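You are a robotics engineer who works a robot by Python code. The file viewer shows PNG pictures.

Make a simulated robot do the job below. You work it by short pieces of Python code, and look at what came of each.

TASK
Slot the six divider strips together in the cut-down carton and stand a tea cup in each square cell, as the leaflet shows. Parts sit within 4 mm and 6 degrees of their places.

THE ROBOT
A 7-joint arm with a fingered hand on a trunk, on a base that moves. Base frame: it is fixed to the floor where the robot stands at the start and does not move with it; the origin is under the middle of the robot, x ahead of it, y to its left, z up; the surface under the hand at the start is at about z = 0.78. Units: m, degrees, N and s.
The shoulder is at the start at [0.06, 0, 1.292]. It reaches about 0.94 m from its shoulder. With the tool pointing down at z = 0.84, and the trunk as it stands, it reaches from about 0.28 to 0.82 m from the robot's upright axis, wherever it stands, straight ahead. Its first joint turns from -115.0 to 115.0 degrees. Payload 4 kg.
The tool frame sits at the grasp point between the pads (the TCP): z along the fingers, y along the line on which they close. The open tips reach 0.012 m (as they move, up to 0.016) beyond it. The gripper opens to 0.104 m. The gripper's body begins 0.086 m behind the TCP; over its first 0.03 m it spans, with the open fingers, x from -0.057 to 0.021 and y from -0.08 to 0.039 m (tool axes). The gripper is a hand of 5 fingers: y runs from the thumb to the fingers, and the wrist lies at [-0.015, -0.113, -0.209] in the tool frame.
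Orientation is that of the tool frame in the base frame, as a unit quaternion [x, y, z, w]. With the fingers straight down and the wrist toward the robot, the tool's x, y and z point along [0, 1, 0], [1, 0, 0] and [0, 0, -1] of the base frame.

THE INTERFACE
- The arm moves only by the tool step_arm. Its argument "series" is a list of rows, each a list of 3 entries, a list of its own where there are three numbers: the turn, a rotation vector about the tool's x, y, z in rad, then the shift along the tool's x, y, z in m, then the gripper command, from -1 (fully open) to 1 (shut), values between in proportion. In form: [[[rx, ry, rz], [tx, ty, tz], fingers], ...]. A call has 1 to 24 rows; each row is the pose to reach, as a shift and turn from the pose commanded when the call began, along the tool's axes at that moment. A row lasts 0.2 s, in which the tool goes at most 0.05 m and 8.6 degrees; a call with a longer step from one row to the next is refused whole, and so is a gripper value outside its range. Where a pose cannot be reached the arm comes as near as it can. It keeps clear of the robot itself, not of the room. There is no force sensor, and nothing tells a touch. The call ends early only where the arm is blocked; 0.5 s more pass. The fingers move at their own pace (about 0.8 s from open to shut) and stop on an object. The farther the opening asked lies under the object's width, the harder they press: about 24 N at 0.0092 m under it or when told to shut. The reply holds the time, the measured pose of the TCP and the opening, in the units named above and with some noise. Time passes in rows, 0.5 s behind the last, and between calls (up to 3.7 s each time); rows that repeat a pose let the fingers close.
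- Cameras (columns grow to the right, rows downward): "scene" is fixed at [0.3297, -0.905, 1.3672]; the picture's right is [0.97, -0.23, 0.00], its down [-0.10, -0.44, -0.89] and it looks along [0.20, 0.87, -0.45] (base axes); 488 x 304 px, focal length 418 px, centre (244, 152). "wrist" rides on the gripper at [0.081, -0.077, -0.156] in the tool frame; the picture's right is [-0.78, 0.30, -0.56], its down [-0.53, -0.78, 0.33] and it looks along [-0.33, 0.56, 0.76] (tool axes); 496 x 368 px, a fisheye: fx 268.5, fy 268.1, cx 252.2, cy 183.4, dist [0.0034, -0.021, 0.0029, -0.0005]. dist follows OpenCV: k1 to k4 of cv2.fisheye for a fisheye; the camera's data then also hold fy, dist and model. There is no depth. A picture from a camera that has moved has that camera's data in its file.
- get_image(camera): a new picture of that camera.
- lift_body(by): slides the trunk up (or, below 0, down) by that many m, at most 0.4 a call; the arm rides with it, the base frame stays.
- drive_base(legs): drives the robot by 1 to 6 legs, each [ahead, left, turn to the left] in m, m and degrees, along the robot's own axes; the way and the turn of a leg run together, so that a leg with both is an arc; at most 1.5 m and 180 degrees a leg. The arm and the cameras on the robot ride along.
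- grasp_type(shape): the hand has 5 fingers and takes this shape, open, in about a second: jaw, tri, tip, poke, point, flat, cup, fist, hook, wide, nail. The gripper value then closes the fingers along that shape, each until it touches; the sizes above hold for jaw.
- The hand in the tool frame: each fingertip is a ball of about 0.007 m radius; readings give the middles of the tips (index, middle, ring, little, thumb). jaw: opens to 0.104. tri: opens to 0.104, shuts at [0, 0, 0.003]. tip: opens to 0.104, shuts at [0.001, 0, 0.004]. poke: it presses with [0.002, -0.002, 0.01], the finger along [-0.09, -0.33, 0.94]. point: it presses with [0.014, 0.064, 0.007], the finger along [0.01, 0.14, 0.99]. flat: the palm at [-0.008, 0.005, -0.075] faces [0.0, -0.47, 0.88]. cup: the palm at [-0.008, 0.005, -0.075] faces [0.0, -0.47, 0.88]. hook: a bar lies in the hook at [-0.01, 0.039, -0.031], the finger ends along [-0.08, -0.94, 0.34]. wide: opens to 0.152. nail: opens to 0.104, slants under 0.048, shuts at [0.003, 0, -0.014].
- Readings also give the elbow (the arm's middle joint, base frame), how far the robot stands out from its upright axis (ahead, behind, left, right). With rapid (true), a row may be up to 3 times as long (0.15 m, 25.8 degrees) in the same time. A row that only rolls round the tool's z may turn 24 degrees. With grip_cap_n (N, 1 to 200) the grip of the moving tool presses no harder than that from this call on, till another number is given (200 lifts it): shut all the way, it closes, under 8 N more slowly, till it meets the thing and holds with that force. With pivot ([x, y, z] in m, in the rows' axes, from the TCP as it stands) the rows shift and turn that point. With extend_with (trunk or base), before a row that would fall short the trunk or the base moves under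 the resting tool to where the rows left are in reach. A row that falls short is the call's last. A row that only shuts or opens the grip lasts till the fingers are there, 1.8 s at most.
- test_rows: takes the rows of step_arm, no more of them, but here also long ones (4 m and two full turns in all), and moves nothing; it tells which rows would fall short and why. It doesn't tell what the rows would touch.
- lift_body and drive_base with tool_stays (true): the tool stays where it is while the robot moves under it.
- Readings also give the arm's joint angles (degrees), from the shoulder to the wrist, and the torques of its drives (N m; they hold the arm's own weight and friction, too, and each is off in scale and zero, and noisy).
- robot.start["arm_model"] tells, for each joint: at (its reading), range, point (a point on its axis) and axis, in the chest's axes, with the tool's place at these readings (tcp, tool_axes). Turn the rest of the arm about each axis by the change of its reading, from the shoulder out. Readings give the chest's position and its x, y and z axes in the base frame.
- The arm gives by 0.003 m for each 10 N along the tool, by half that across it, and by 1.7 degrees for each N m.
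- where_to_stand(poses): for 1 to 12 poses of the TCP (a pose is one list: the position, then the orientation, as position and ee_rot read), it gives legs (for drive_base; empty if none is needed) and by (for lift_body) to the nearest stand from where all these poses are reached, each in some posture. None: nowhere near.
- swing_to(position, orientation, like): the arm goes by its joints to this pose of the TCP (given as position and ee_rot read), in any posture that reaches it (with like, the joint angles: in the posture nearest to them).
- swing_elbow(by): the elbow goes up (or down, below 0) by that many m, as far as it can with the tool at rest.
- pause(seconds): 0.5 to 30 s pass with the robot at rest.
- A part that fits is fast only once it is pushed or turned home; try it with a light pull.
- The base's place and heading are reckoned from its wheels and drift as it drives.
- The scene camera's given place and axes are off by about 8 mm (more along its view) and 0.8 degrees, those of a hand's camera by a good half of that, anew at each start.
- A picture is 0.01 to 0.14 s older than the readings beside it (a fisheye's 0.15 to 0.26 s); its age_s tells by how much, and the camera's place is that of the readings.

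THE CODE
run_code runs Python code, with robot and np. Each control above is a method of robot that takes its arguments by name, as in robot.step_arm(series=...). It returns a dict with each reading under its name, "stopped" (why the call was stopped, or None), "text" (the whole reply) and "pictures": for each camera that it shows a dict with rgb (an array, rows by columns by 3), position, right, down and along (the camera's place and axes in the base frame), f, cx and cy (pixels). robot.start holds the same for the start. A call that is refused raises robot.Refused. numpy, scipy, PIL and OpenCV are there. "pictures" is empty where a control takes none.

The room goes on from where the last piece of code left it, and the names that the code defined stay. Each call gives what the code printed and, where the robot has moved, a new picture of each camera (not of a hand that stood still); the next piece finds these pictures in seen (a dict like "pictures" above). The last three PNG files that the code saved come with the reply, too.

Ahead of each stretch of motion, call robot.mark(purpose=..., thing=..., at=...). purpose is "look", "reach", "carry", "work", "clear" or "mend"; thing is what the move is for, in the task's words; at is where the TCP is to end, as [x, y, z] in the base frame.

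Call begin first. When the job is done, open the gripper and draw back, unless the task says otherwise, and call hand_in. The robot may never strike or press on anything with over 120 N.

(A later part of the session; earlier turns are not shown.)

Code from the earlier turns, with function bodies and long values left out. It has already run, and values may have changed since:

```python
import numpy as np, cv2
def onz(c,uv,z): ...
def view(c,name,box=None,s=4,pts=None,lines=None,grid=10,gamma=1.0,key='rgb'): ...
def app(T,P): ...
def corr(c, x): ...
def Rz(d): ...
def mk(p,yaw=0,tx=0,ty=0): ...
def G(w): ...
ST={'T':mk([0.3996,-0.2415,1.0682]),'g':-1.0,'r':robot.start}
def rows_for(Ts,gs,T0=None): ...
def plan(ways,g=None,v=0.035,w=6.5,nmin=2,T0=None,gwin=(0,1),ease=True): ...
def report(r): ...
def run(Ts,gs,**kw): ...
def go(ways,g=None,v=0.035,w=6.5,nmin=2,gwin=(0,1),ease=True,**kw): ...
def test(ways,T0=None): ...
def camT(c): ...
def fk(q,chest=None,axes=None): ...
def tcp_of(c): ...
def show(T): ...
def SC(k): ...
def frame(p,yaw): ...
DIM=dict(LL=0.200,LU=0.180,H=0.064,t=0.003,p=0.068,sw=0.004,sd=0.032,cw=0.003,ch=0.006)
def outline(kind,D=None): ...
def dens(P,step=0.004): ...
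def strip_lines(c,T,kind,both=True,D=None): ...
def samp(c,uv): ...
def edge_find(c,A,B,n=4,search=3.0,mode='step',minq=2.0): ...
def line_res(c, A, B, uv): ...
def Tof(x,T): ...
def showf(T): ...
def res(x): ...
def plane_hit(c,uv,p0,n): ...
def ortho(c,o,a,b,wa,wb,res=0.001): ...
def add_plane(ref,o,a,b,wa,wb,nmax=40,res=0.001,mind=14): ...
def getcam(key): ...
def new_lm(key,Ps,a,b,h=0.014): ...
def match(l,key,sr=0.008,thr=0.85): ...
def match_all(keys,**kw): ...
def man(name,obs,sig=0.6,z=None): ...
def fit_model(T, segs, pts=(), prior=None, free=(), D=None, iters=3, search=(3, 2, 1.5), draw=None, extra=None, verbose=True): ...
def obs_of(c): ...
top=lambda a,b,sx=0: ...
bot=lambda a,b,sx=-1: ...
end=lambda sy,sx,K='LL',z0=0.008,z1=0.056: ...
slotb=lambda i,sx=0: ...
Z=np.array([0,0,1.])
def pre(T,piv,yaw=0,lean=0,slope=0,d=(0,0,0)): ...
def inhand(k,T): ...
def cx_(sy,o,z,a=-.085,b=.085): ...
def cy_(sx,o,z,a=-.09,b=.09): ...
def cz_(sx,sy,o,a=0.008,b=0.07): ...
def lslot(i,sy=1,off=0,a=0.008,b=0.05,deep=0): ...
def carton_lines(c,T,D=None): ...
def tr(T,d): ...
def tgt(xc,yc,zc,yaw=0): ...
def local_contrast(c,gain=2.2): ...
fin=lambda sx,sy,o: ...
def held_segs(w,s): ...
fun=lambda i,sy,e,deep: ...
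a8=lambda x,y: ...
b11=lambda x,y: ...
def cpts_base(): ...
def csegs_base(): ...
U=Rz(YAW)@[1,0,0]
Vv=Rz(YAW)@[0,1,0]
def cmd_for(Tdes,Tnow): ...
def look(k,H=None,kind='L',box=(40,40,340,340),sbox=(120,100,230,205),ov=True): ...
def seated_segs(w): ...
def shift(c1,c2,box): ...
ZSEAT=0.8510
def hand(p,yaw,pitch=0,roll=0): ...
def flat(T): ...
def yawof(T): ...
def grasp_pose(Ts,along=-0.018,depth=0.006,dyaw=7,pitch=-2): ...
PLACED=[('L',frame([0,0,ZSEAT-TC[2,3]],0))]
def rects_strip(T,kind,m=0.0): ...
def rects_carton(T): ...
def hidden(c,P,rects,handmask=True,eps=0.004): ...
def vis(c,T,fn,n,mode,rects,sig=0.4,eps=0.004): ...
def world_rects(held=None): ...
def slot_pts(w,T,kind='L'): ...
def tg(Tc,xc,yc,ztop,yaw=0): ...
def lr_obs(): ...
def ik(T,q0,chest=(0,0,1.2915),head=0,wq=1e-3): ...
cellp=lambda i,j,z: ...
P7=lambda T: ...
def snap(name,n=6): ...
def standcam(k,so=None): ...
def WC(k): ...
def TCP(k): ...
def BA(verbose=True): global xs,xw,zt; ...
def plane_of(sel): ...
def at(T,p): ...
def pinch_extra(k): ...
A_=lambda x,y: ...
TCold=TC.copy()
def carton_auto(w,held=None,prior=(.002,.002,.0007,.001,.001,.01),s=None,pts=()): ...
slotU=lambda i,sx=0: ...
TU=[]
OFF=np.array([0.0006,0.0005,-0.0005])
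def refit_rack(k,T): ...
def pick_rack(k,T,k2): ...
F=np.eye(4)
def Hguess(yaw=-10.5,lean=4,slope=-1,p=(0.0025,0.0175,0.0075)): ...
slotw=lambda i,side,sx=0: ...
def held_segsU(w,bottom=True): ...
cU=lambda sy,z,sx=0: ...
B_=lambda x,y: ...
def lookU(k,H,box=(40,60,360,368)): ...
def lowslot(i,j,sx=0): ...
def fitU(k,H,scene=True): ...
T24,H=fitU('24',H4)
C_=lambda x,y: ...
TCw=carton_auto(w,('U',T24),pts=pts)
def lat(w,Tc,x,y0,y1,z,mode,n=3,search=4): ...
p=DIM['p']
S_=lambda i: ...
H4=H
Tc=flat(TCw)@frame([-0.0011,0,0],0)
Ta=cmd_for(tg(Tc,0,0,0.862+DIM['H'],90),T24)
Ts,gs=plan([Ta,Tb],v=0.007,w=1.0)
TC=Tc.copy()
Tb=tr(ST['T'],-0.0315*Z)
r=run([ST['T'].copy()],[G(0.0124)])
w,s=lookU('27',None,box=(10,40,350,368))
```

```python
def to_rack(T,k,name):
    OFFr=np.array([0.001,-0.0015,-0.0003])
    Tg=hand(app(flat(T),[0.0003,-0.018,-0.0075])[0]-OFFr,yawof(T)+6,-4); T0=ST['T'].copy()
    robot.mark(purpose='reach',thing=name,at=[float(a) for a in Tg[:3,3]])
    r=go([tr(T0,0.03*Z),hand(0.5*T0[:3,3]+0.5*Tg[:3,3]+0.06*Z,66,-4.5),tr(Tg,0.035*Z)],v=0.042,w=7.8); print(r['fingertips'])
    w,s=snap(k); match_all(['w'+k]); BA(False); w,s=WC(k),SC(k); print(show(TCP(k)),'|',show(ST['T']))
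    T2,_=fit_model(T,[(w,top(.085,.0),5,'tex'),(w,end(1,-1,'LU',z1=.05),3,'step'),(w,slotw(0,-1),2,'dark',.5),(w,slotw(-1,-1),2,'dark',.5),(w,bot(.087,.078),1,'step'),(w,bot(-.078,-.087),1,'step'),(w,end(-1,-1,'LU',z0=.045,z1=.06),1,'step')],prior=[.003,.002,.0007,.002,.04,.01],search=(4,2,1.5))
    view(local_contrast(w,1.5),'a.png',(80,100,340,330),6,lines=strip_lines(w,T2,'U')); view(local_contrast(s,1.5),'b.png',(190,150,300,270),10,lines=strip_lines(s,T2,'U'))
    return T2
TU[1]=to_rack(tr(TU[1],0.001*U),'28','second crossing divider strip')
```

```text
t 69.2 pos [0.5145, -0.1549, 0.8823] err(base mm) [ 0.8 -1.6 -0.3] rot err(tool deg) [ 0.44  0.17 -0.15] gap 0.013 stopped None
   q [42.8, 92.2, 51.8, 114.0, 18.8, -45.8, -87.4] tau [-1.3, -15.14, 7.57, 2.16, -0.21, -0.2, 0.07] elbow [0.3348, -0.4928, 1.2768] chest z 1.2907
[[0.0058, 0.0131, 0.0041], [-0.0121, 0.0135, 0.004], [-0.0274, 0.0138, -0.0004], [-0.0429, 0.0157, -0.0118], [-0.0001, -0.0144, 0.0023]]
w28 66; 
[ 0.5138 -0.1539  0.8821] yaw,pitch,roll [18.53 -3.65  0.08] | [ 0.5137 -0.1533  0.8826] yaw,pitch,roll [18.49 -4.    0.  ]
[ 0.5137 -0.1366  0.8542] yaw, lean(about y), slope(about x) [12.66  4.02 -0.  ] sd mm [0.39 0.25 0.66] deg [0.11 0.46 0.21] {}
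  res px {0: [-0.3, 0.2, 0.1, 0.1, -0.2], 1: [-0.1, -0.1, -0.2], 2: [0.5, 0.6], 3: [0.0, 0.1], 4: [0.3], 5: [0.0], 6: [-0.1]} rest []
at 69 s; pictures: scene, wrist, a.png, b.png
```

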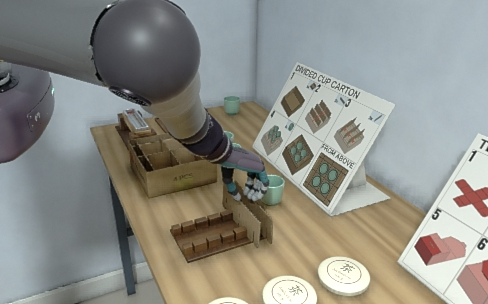

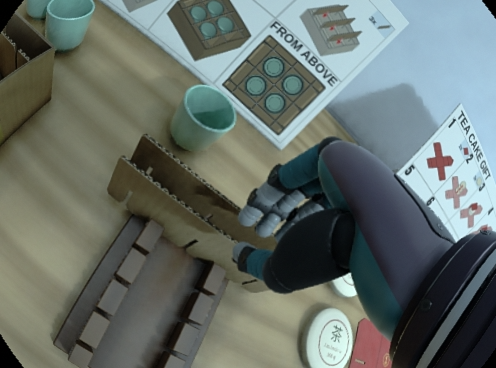

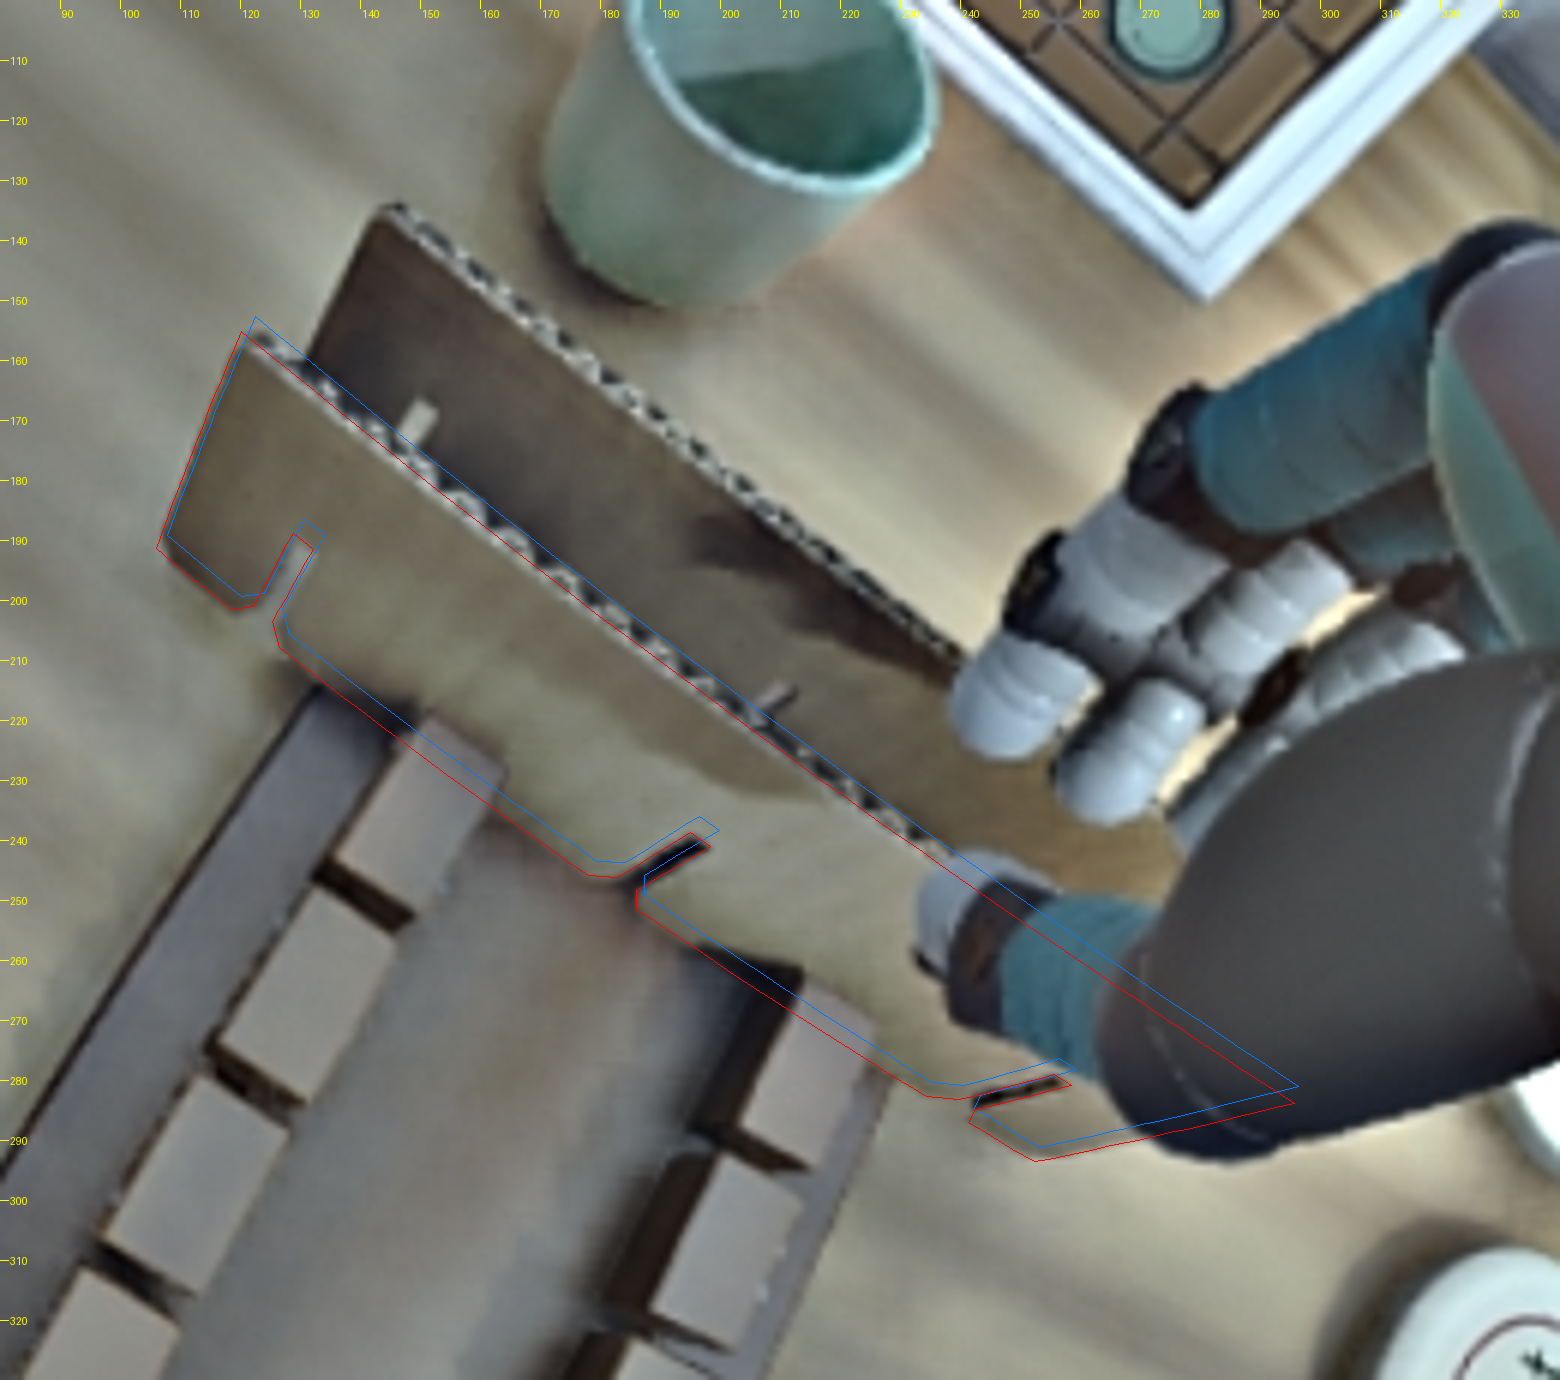

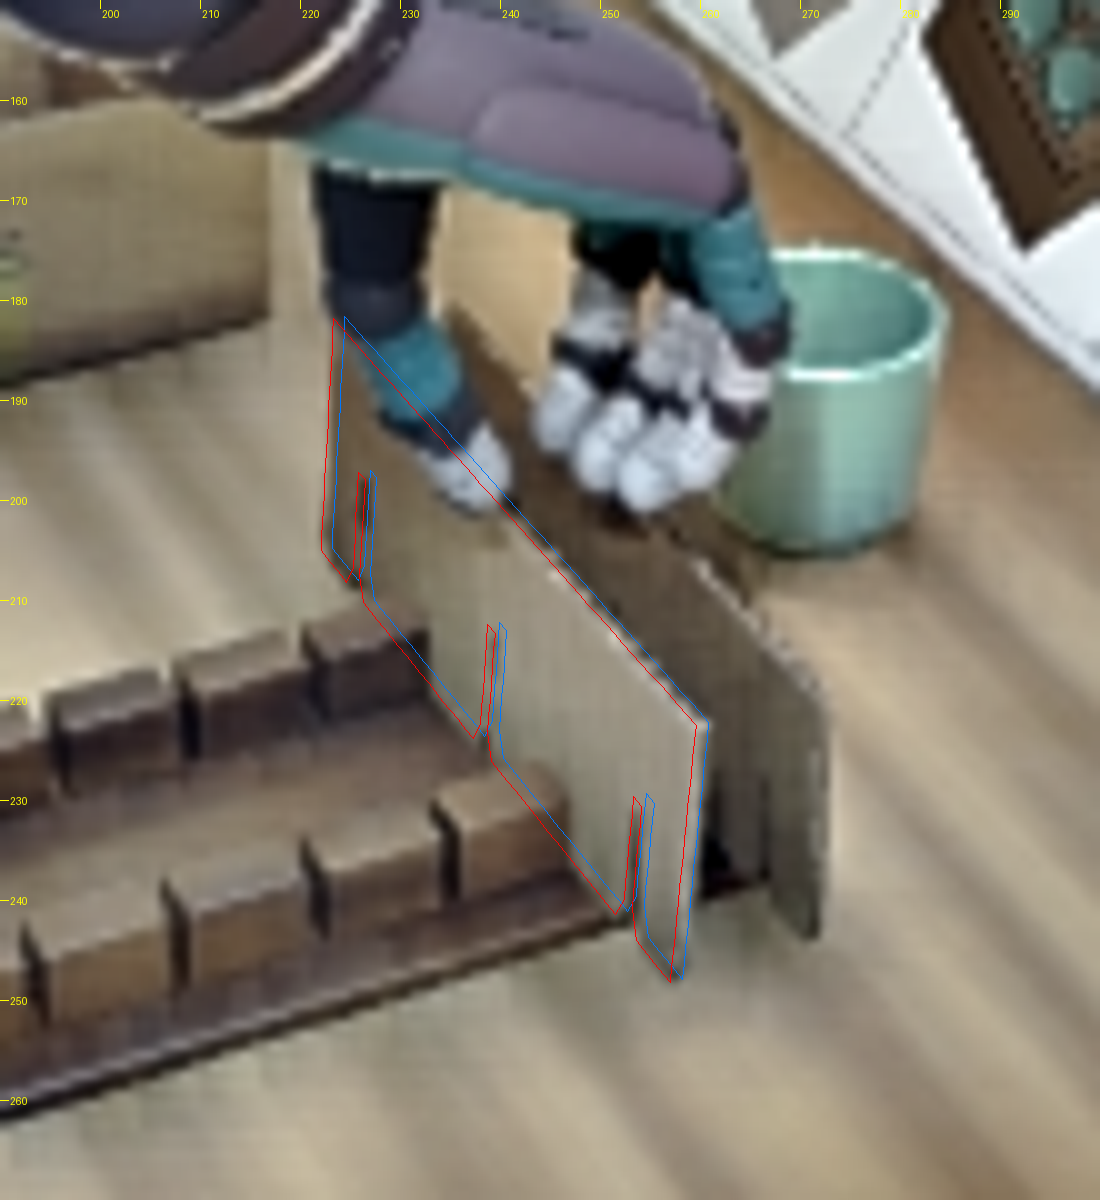

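```python
import inspect
w,s=WC('28'),SC('28')
view(local_contrast(w),'a.png',(0,0,496,368),3,lines=strip_lines(w,TU[1],'U')+strip_lines(w,TU[2],'U'))
view(s,'b.png',(0,0,488,304),3)
```

```text
at 69 s; pictures: a.png, b.png
```

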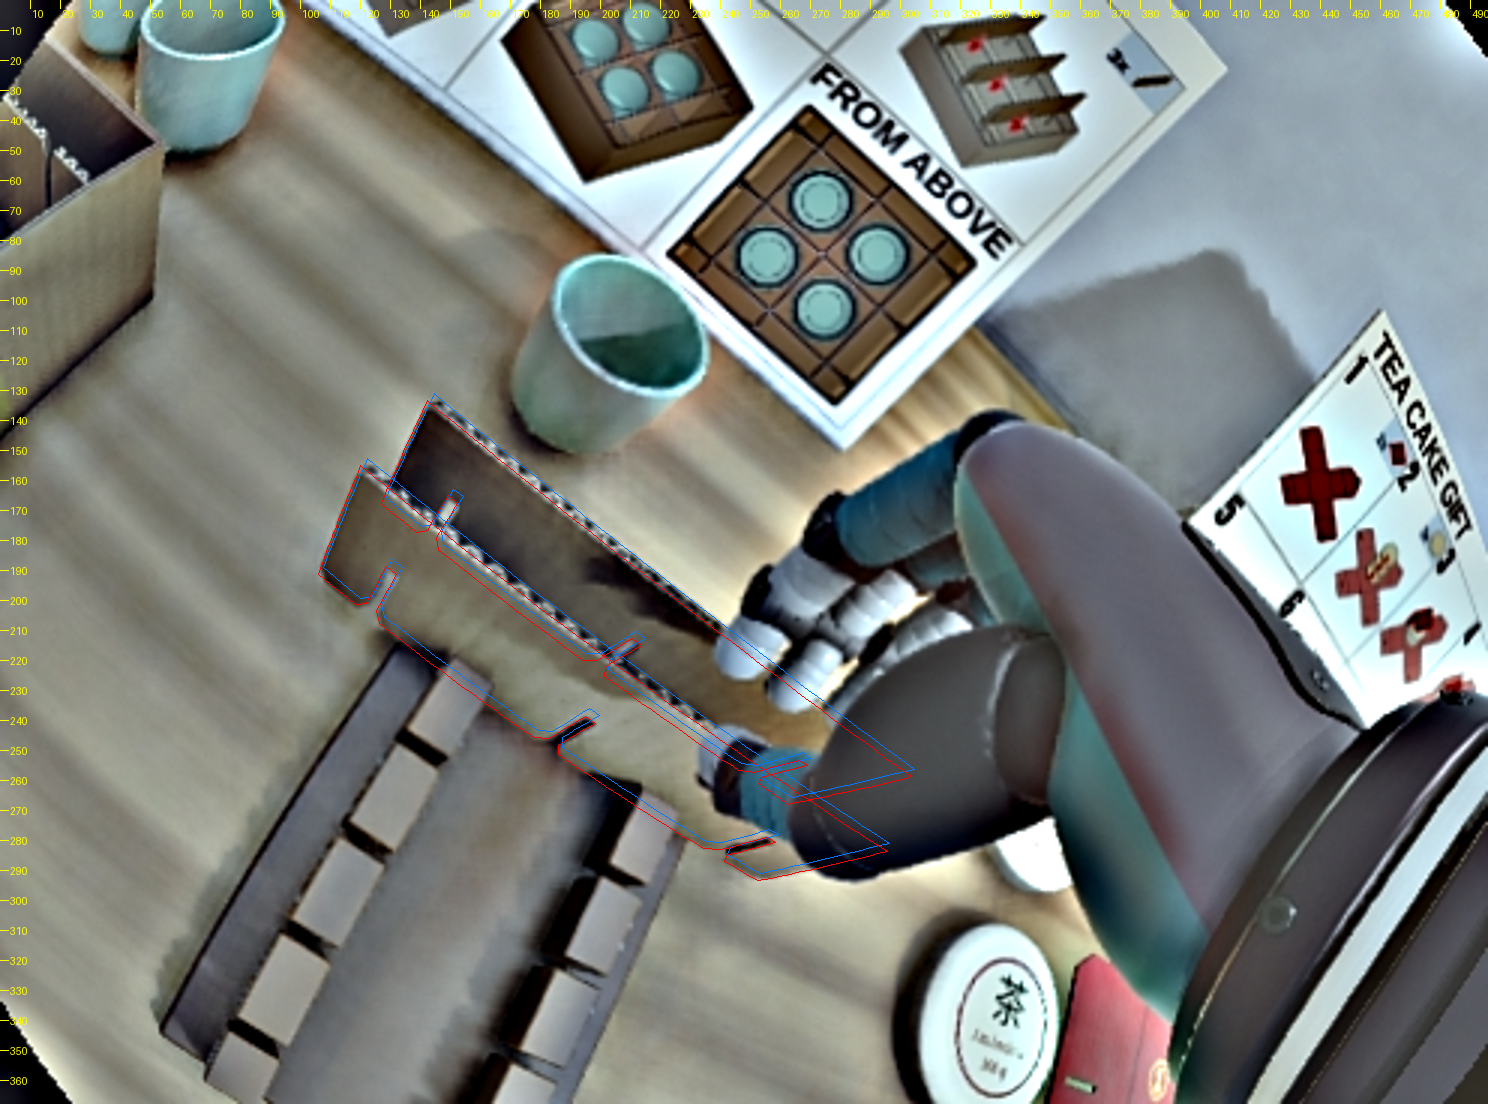

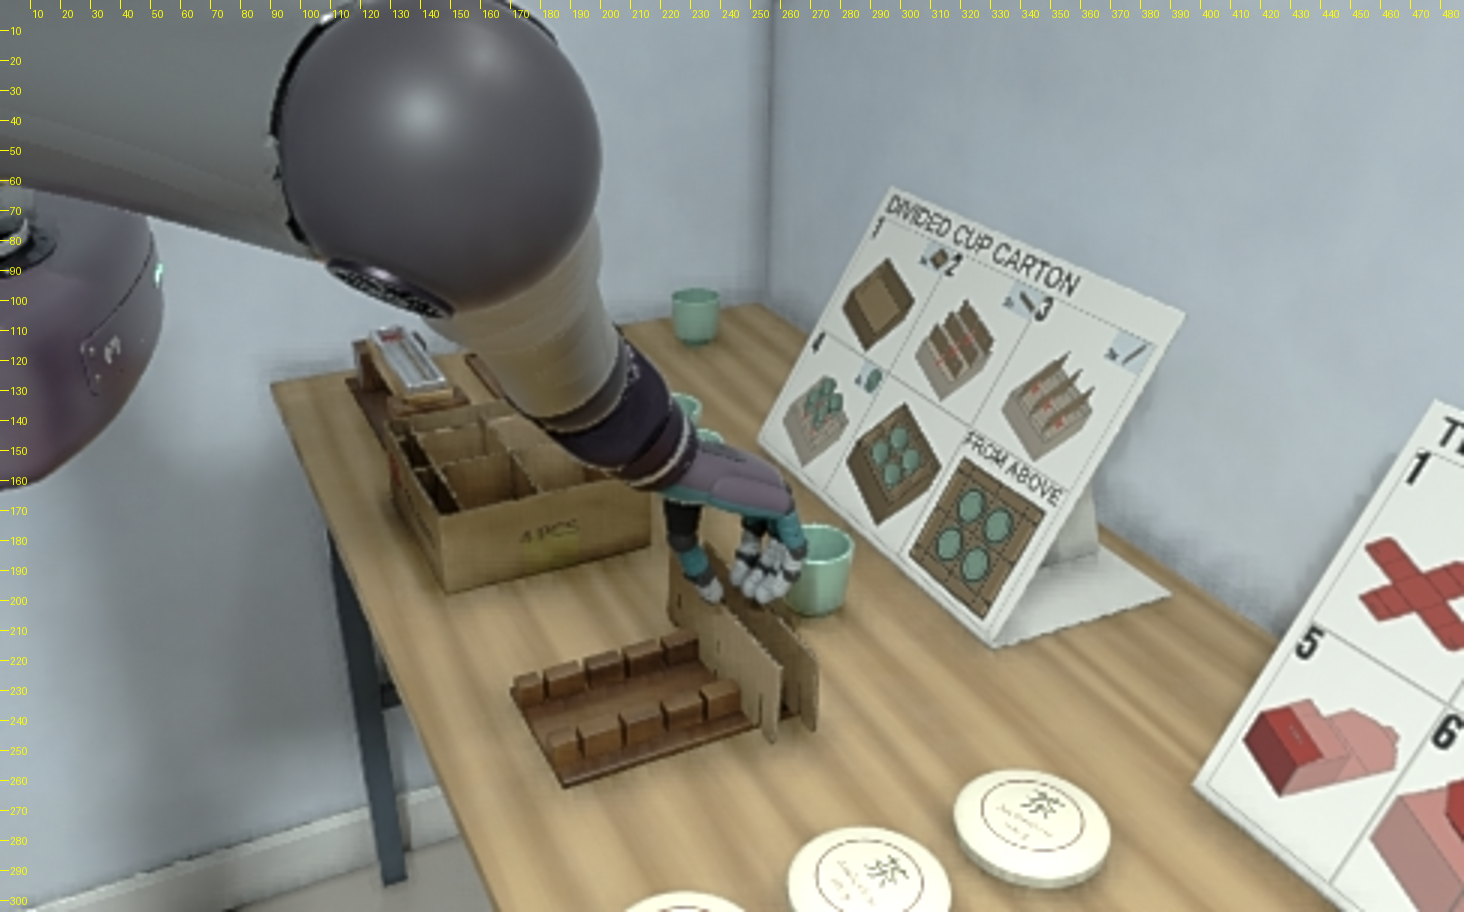

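```python
Tg=pick_rack('28',tr(TU[1],-0.0015*U),'x')
w,s=snap('29'); match_all(['w29']); BA(False); w,s=WC('29'),SC('29')
print(show(TCP('29')),'|',show(ST['T']))
view(local_contrast(w),'a.png',(60,80,360,340),5,lines=strip_lines(w,TCP('29')@H4,'U')+strip_lines(w,TU[2],'U'))
view(local_contrast(s,1.5),'b.png',(190,150,300,270),10)
```

```text
t 71.2 pos [0.5169, -0.1551, 0.8468] err(base mm) [ 1.1 -1.2 -0.3] rot err(tool deg) [ 0.18 -0.02 -0.03] gap 0.0003 stopped None
   q [42.9, 98.3, 49.5, 109.5, 12.4, -45.1, -86.8] tau [-1.47, -15.24, 7.25, 3.02, -0.25, 0.03, 0.06] elbow [0.3335, -0.4958, 1.2438] chest z 1.2922
[[0.0062, 0.0058, 0.0041], [-0.0112, 0.0055, 0.0026], [-0.0282, 0.0031, 0.0013], [-0.0421, 0.0026, -0.0114], [0.0001, -0.0077, 0.0029]]
w29 47; 
[ 0.5159 -0.1534  0.8455] yaw,pitch,roll [18.7  -4.38 -0.16] | [ 0.5158 -0.1539  0.8471] yaw,pitch,roll [18.62 -4.35 -0.08]
at 71 s; pictures: scene, wrist, a.png, b.png
```

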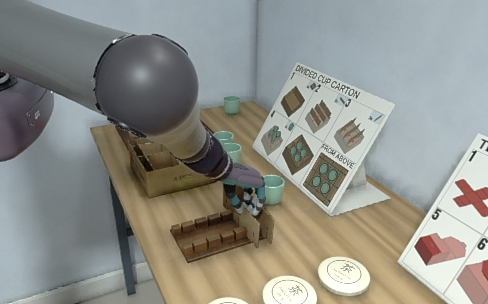

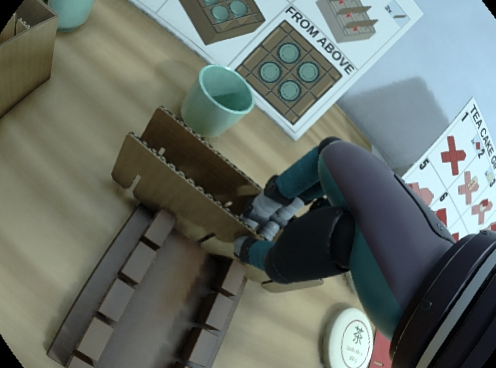

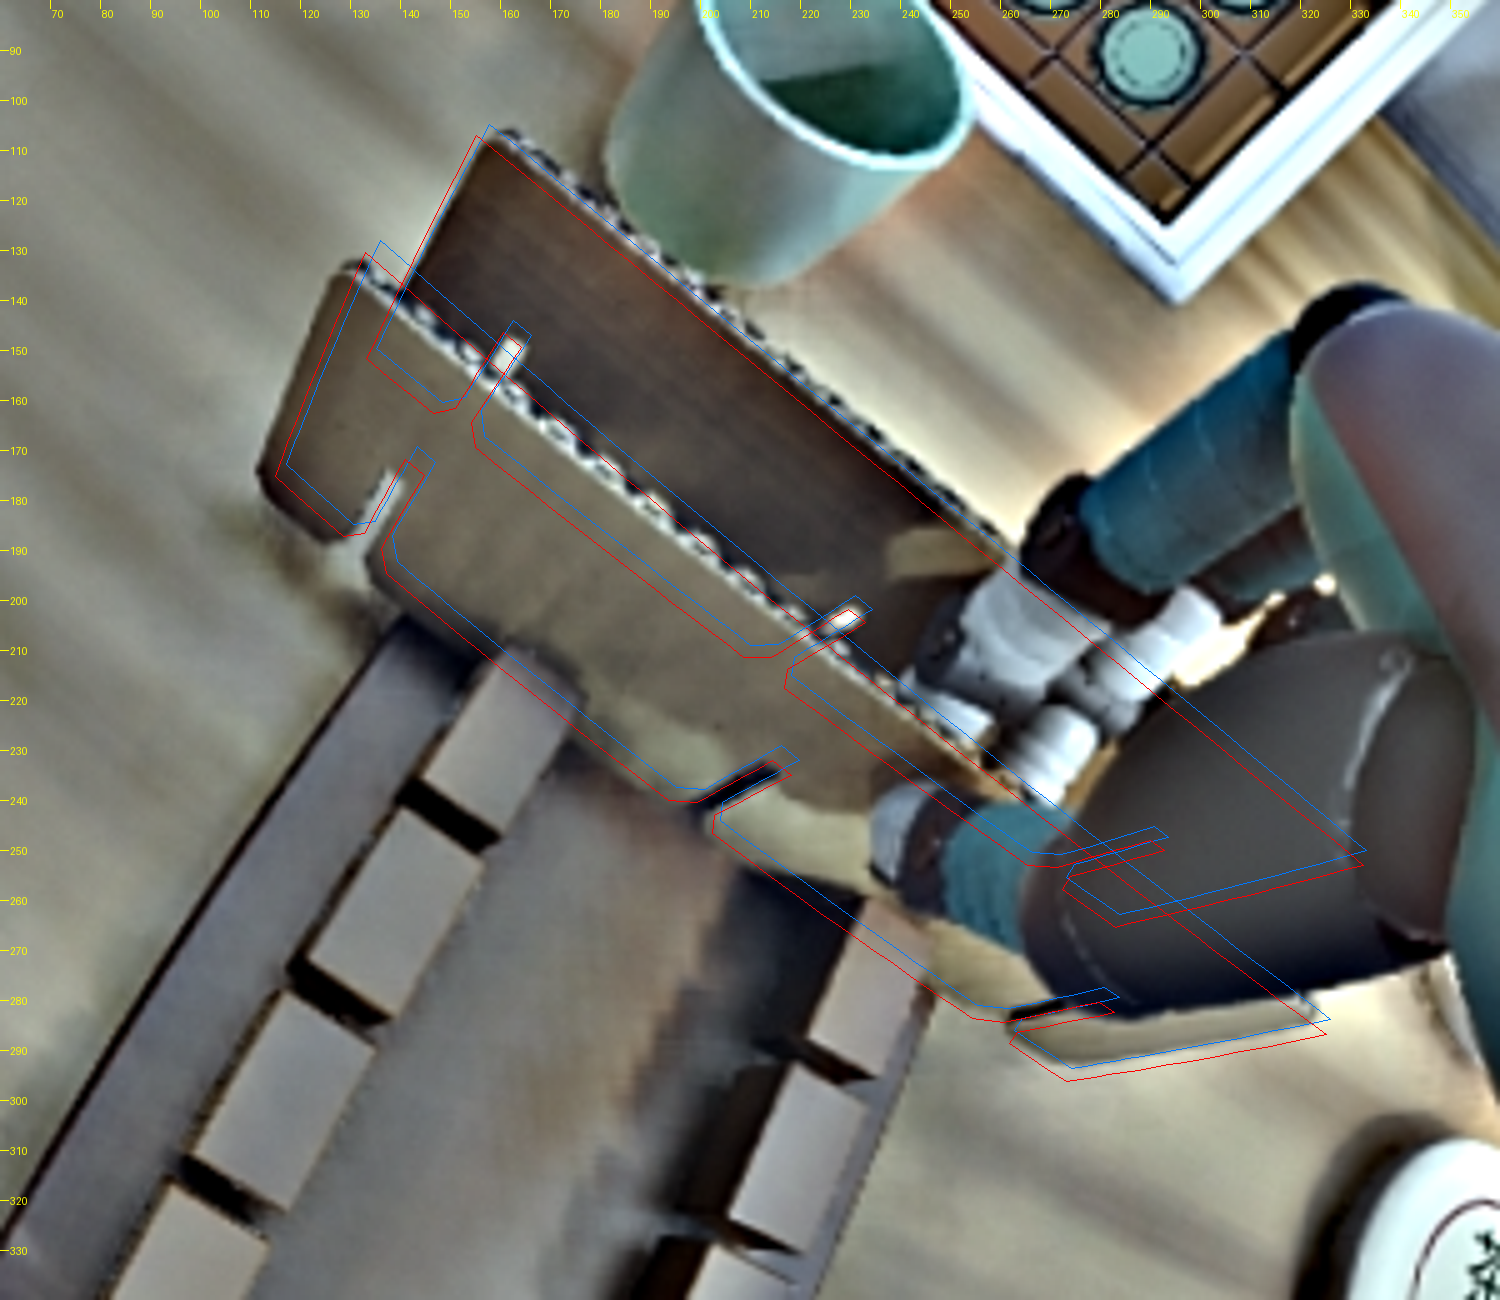

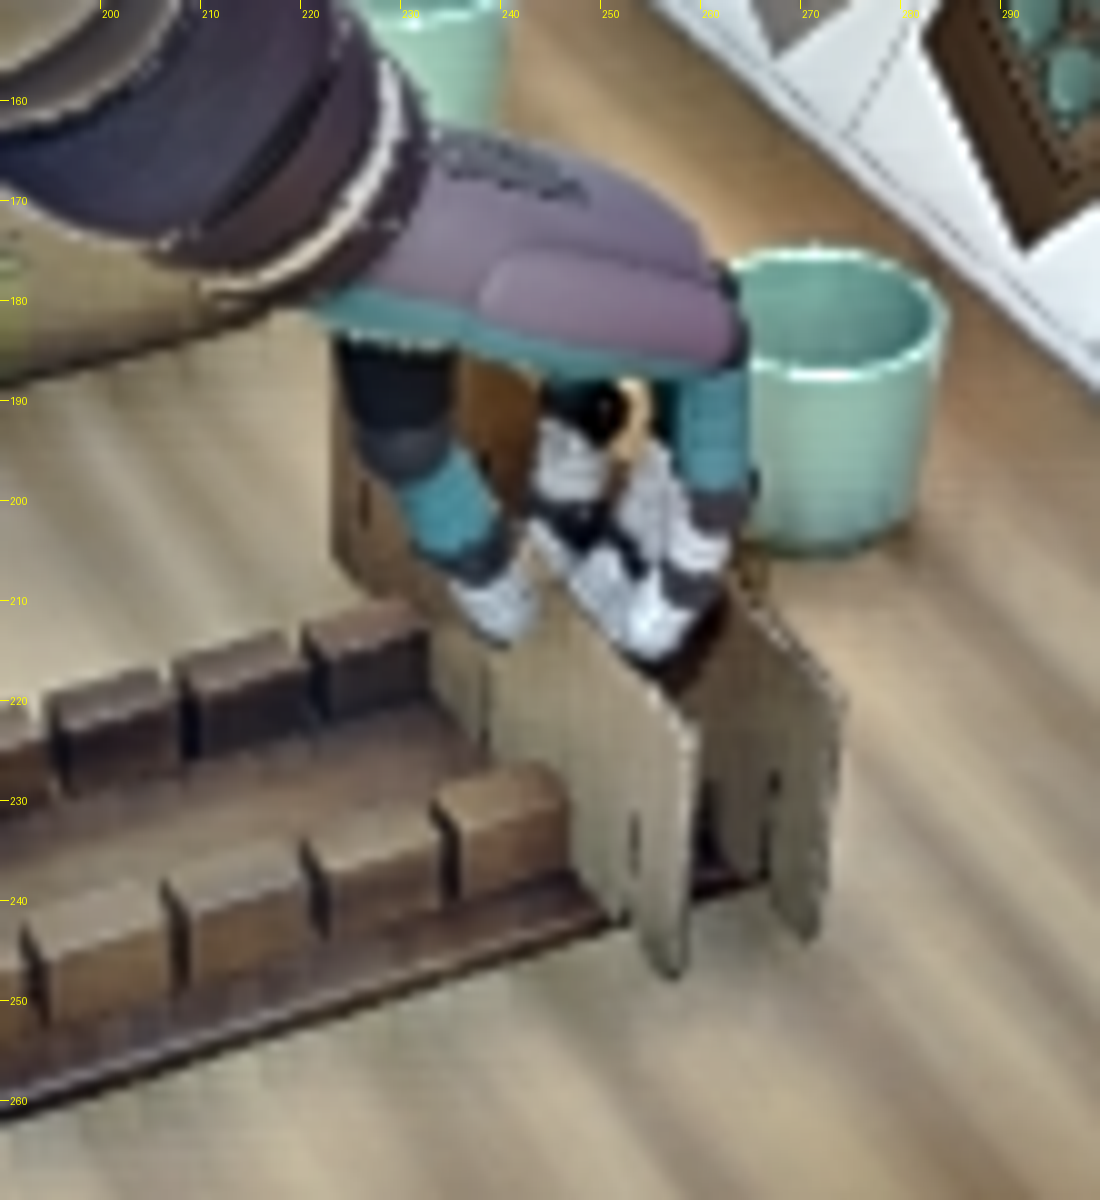

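```python
H=Hguess(-8.0,5.0,-1.0,(0.0015,0.0165,0.0075))
T0=ST['T'].copy()
Te=tr(tg(TC,0,DIM['p'],0.873+DIM['H'],90)@np.linalg.inv(H),-OFF)
T1=tr(T0,0.035*Z); T2=tr(T0,0.09*Z+0.015*Vv-0.005*U)
mid=0.5*(T2[:3,3]+Te[:3,3])
ways=[T1,T2,hand(mid+[0.01,0,0.018],62,-4),Te]
print(show(Te)); test(ways)
Ts,gs=plan(ways,v=0.036,w=7.5); print(len(Ts))
for T in Ts: 
    S=T@H; print(np.round(T[:3,3],3),round(yawof(T@F),1) if False else '', np.round(app(S,[[0,.0915,-.0655],[0,-.0915,-.0655]]),3).tolist())
```

```text
[0.3832 0.236  0.9313] yaw,pitch,roll [110.64  -5.09   0.3 ]
every row is in reach
fingertips at the last pose, as now bent (base frame): [[0.376, 0.238, 0.928], [0.393, 0.243, 0.928], [0.409, 0.247, 0.93], [0.423, 0.251, 0.943], [0.387, 0.227, 0.927]]
21
[ 0.516 -0.154  0.85 ]  [[0.494, -0.049, 0.792], [0.528, -0.229, 0.793]]
[ 0.516 -0.154  0.86 ]  [[0.494, -0.049, 0.802], [0.528, -0.229, 0.803]]
[ 0.516 -0.154  0.877]  [[0.494, -0.049, 0.818], [0.528, -0.229, 0.82]]
[ 0.515 -0.153  0.9  ]  [[0.493, -0.047, 0.841], [0.527, -0.227, 0.843]]
[ 0.511 -0.146  0.928]  [[0.489, -0.041, 0.87], [0.522, -0.221, 0.871]]
[ 0.5   -0.119  0.943]  [[0.472, -0.015, 0.884], [0.515, -0.193, 0.886]]
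[ 0.491 -0.086  0.947]  [[0.451, 0.013, 0.888], [0.515, -0.158, 0.89]]
[ 0.483 -0.056  0.949]  [[0.431, 0.037, 0.89], [0.516, -0.124, 0.892]]
[ 0.476 -0.028  0.951]  [[0.413, 0.059, 0.892], [0.517, -0.091, 0.893]]
[0.469 0.001 0.952]  [[0.395, 0.079, 0.893], [0.518, -0.057, 0.894]]
[0.461 0.029 0.952]  [[0.378, 0.097, 0.893], [0.517, -0.022, 0.895]]
[0.452 0.058 0.952]  [[0.361, 0.115, 0.894], [0.514, 0.015, 0.895]]
[0.442 0.088 0.951]  [[0.344, 0.133, 0.893], [0.509, 0.052, 0.894]]
[0.432 0.116 0.95 ]  [[0.329, 0.149, 0.891], [0.502, 0.09, 0.892]]
[0.421 0.145 0.947]  [[0.315, 0.164, 0.889], [0.494, 0.127, 0.889]]
[0.41  0.172 0.943]  [[0.303, 0.179, 0.885], [0.485, 0.164, 0.886]]
[0.401 0.195 0.94 ]  [[0.293, 0.19, 0.882], [0.476, 0.196, 0.882]]
[0.393 0.213 0.936]  [[0.286, 0.199, 0.878], [0.468, 0.22, 0.878]]
[0.388 0.226 0.934]  [[0.282, 0.206, 0.876], [0.462, 0.237, 0.876]]
[0.384 0.233 0.932]  [[0.279, 0.21, 0.874], [0.458, 0.248, 0.874]]
[0.383 0.236 0.931]  [[0.278, 0.211, 0.874], [0.457, 0.251, 0.874]]
at 71 s; pictures: scene, wrist
```

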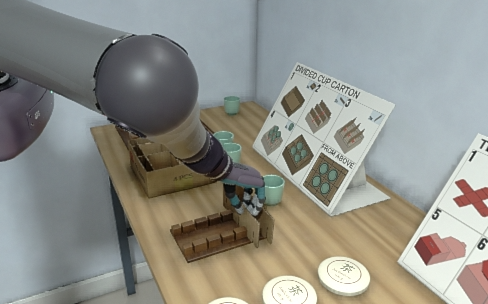

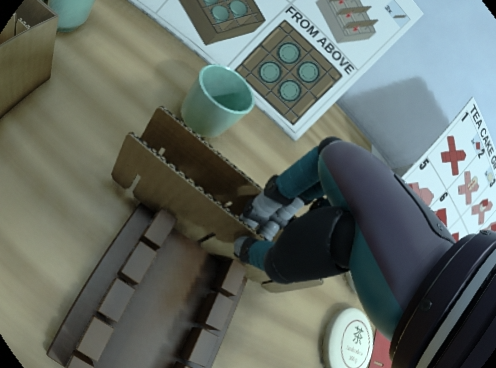

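```python
robot.mark(purpose='carry',thing='second crossing divider strip',at=[float(a) for a in (tg(TC,0,DIM['p'],0.866,90)@np.linalg.inv(H))[:3,3]])
r=run(Ts,gs); print(r['fingertips'])
w,s=lookU('30',H)
```

```text
t 76.7 pos [0.3836, 0.2344, 0.93] err(base mm) [ 0.4 -1.6 -1.3] rot err(tool deg) [-0.02  0.29 -0.09] gap 0.0003 stopped None
   q [-29.2, 72.4, 25.9, 77.6, 39.8, 26.0, -110.9] tau [-0.57, -21.23, 5.2, -2.87, 0.8, 0.2, 0.02] elbow [0.3732, -0.0948, 1.4008] chest z 1.294
[[0.0065, 0.0059, 0.006], [-0.0094, 0.0049, 0.0026], [-0.0271, 0.0016, -0.0004], [-0.0421, 0.0026, -0.0114], [0.0001, -0.0077, 0.0029]]
w30 0; 
TCP [0.3849 0.2364 0.9299] yaw,pitch,roll [110.36  -5.27   0.44] | cmd [0.3832 0.236  0.9313] yaw,pitch,roll [110.64  -5.09   0.3 ]
rel carton (if unslipped) [0.001  0.0708 0.1568] yaw, lean(about y), slope(about x) [89.73 -0.15  0.17]
at 77 s; pictures: scene, wrist, a.png, b.png, c.png
```

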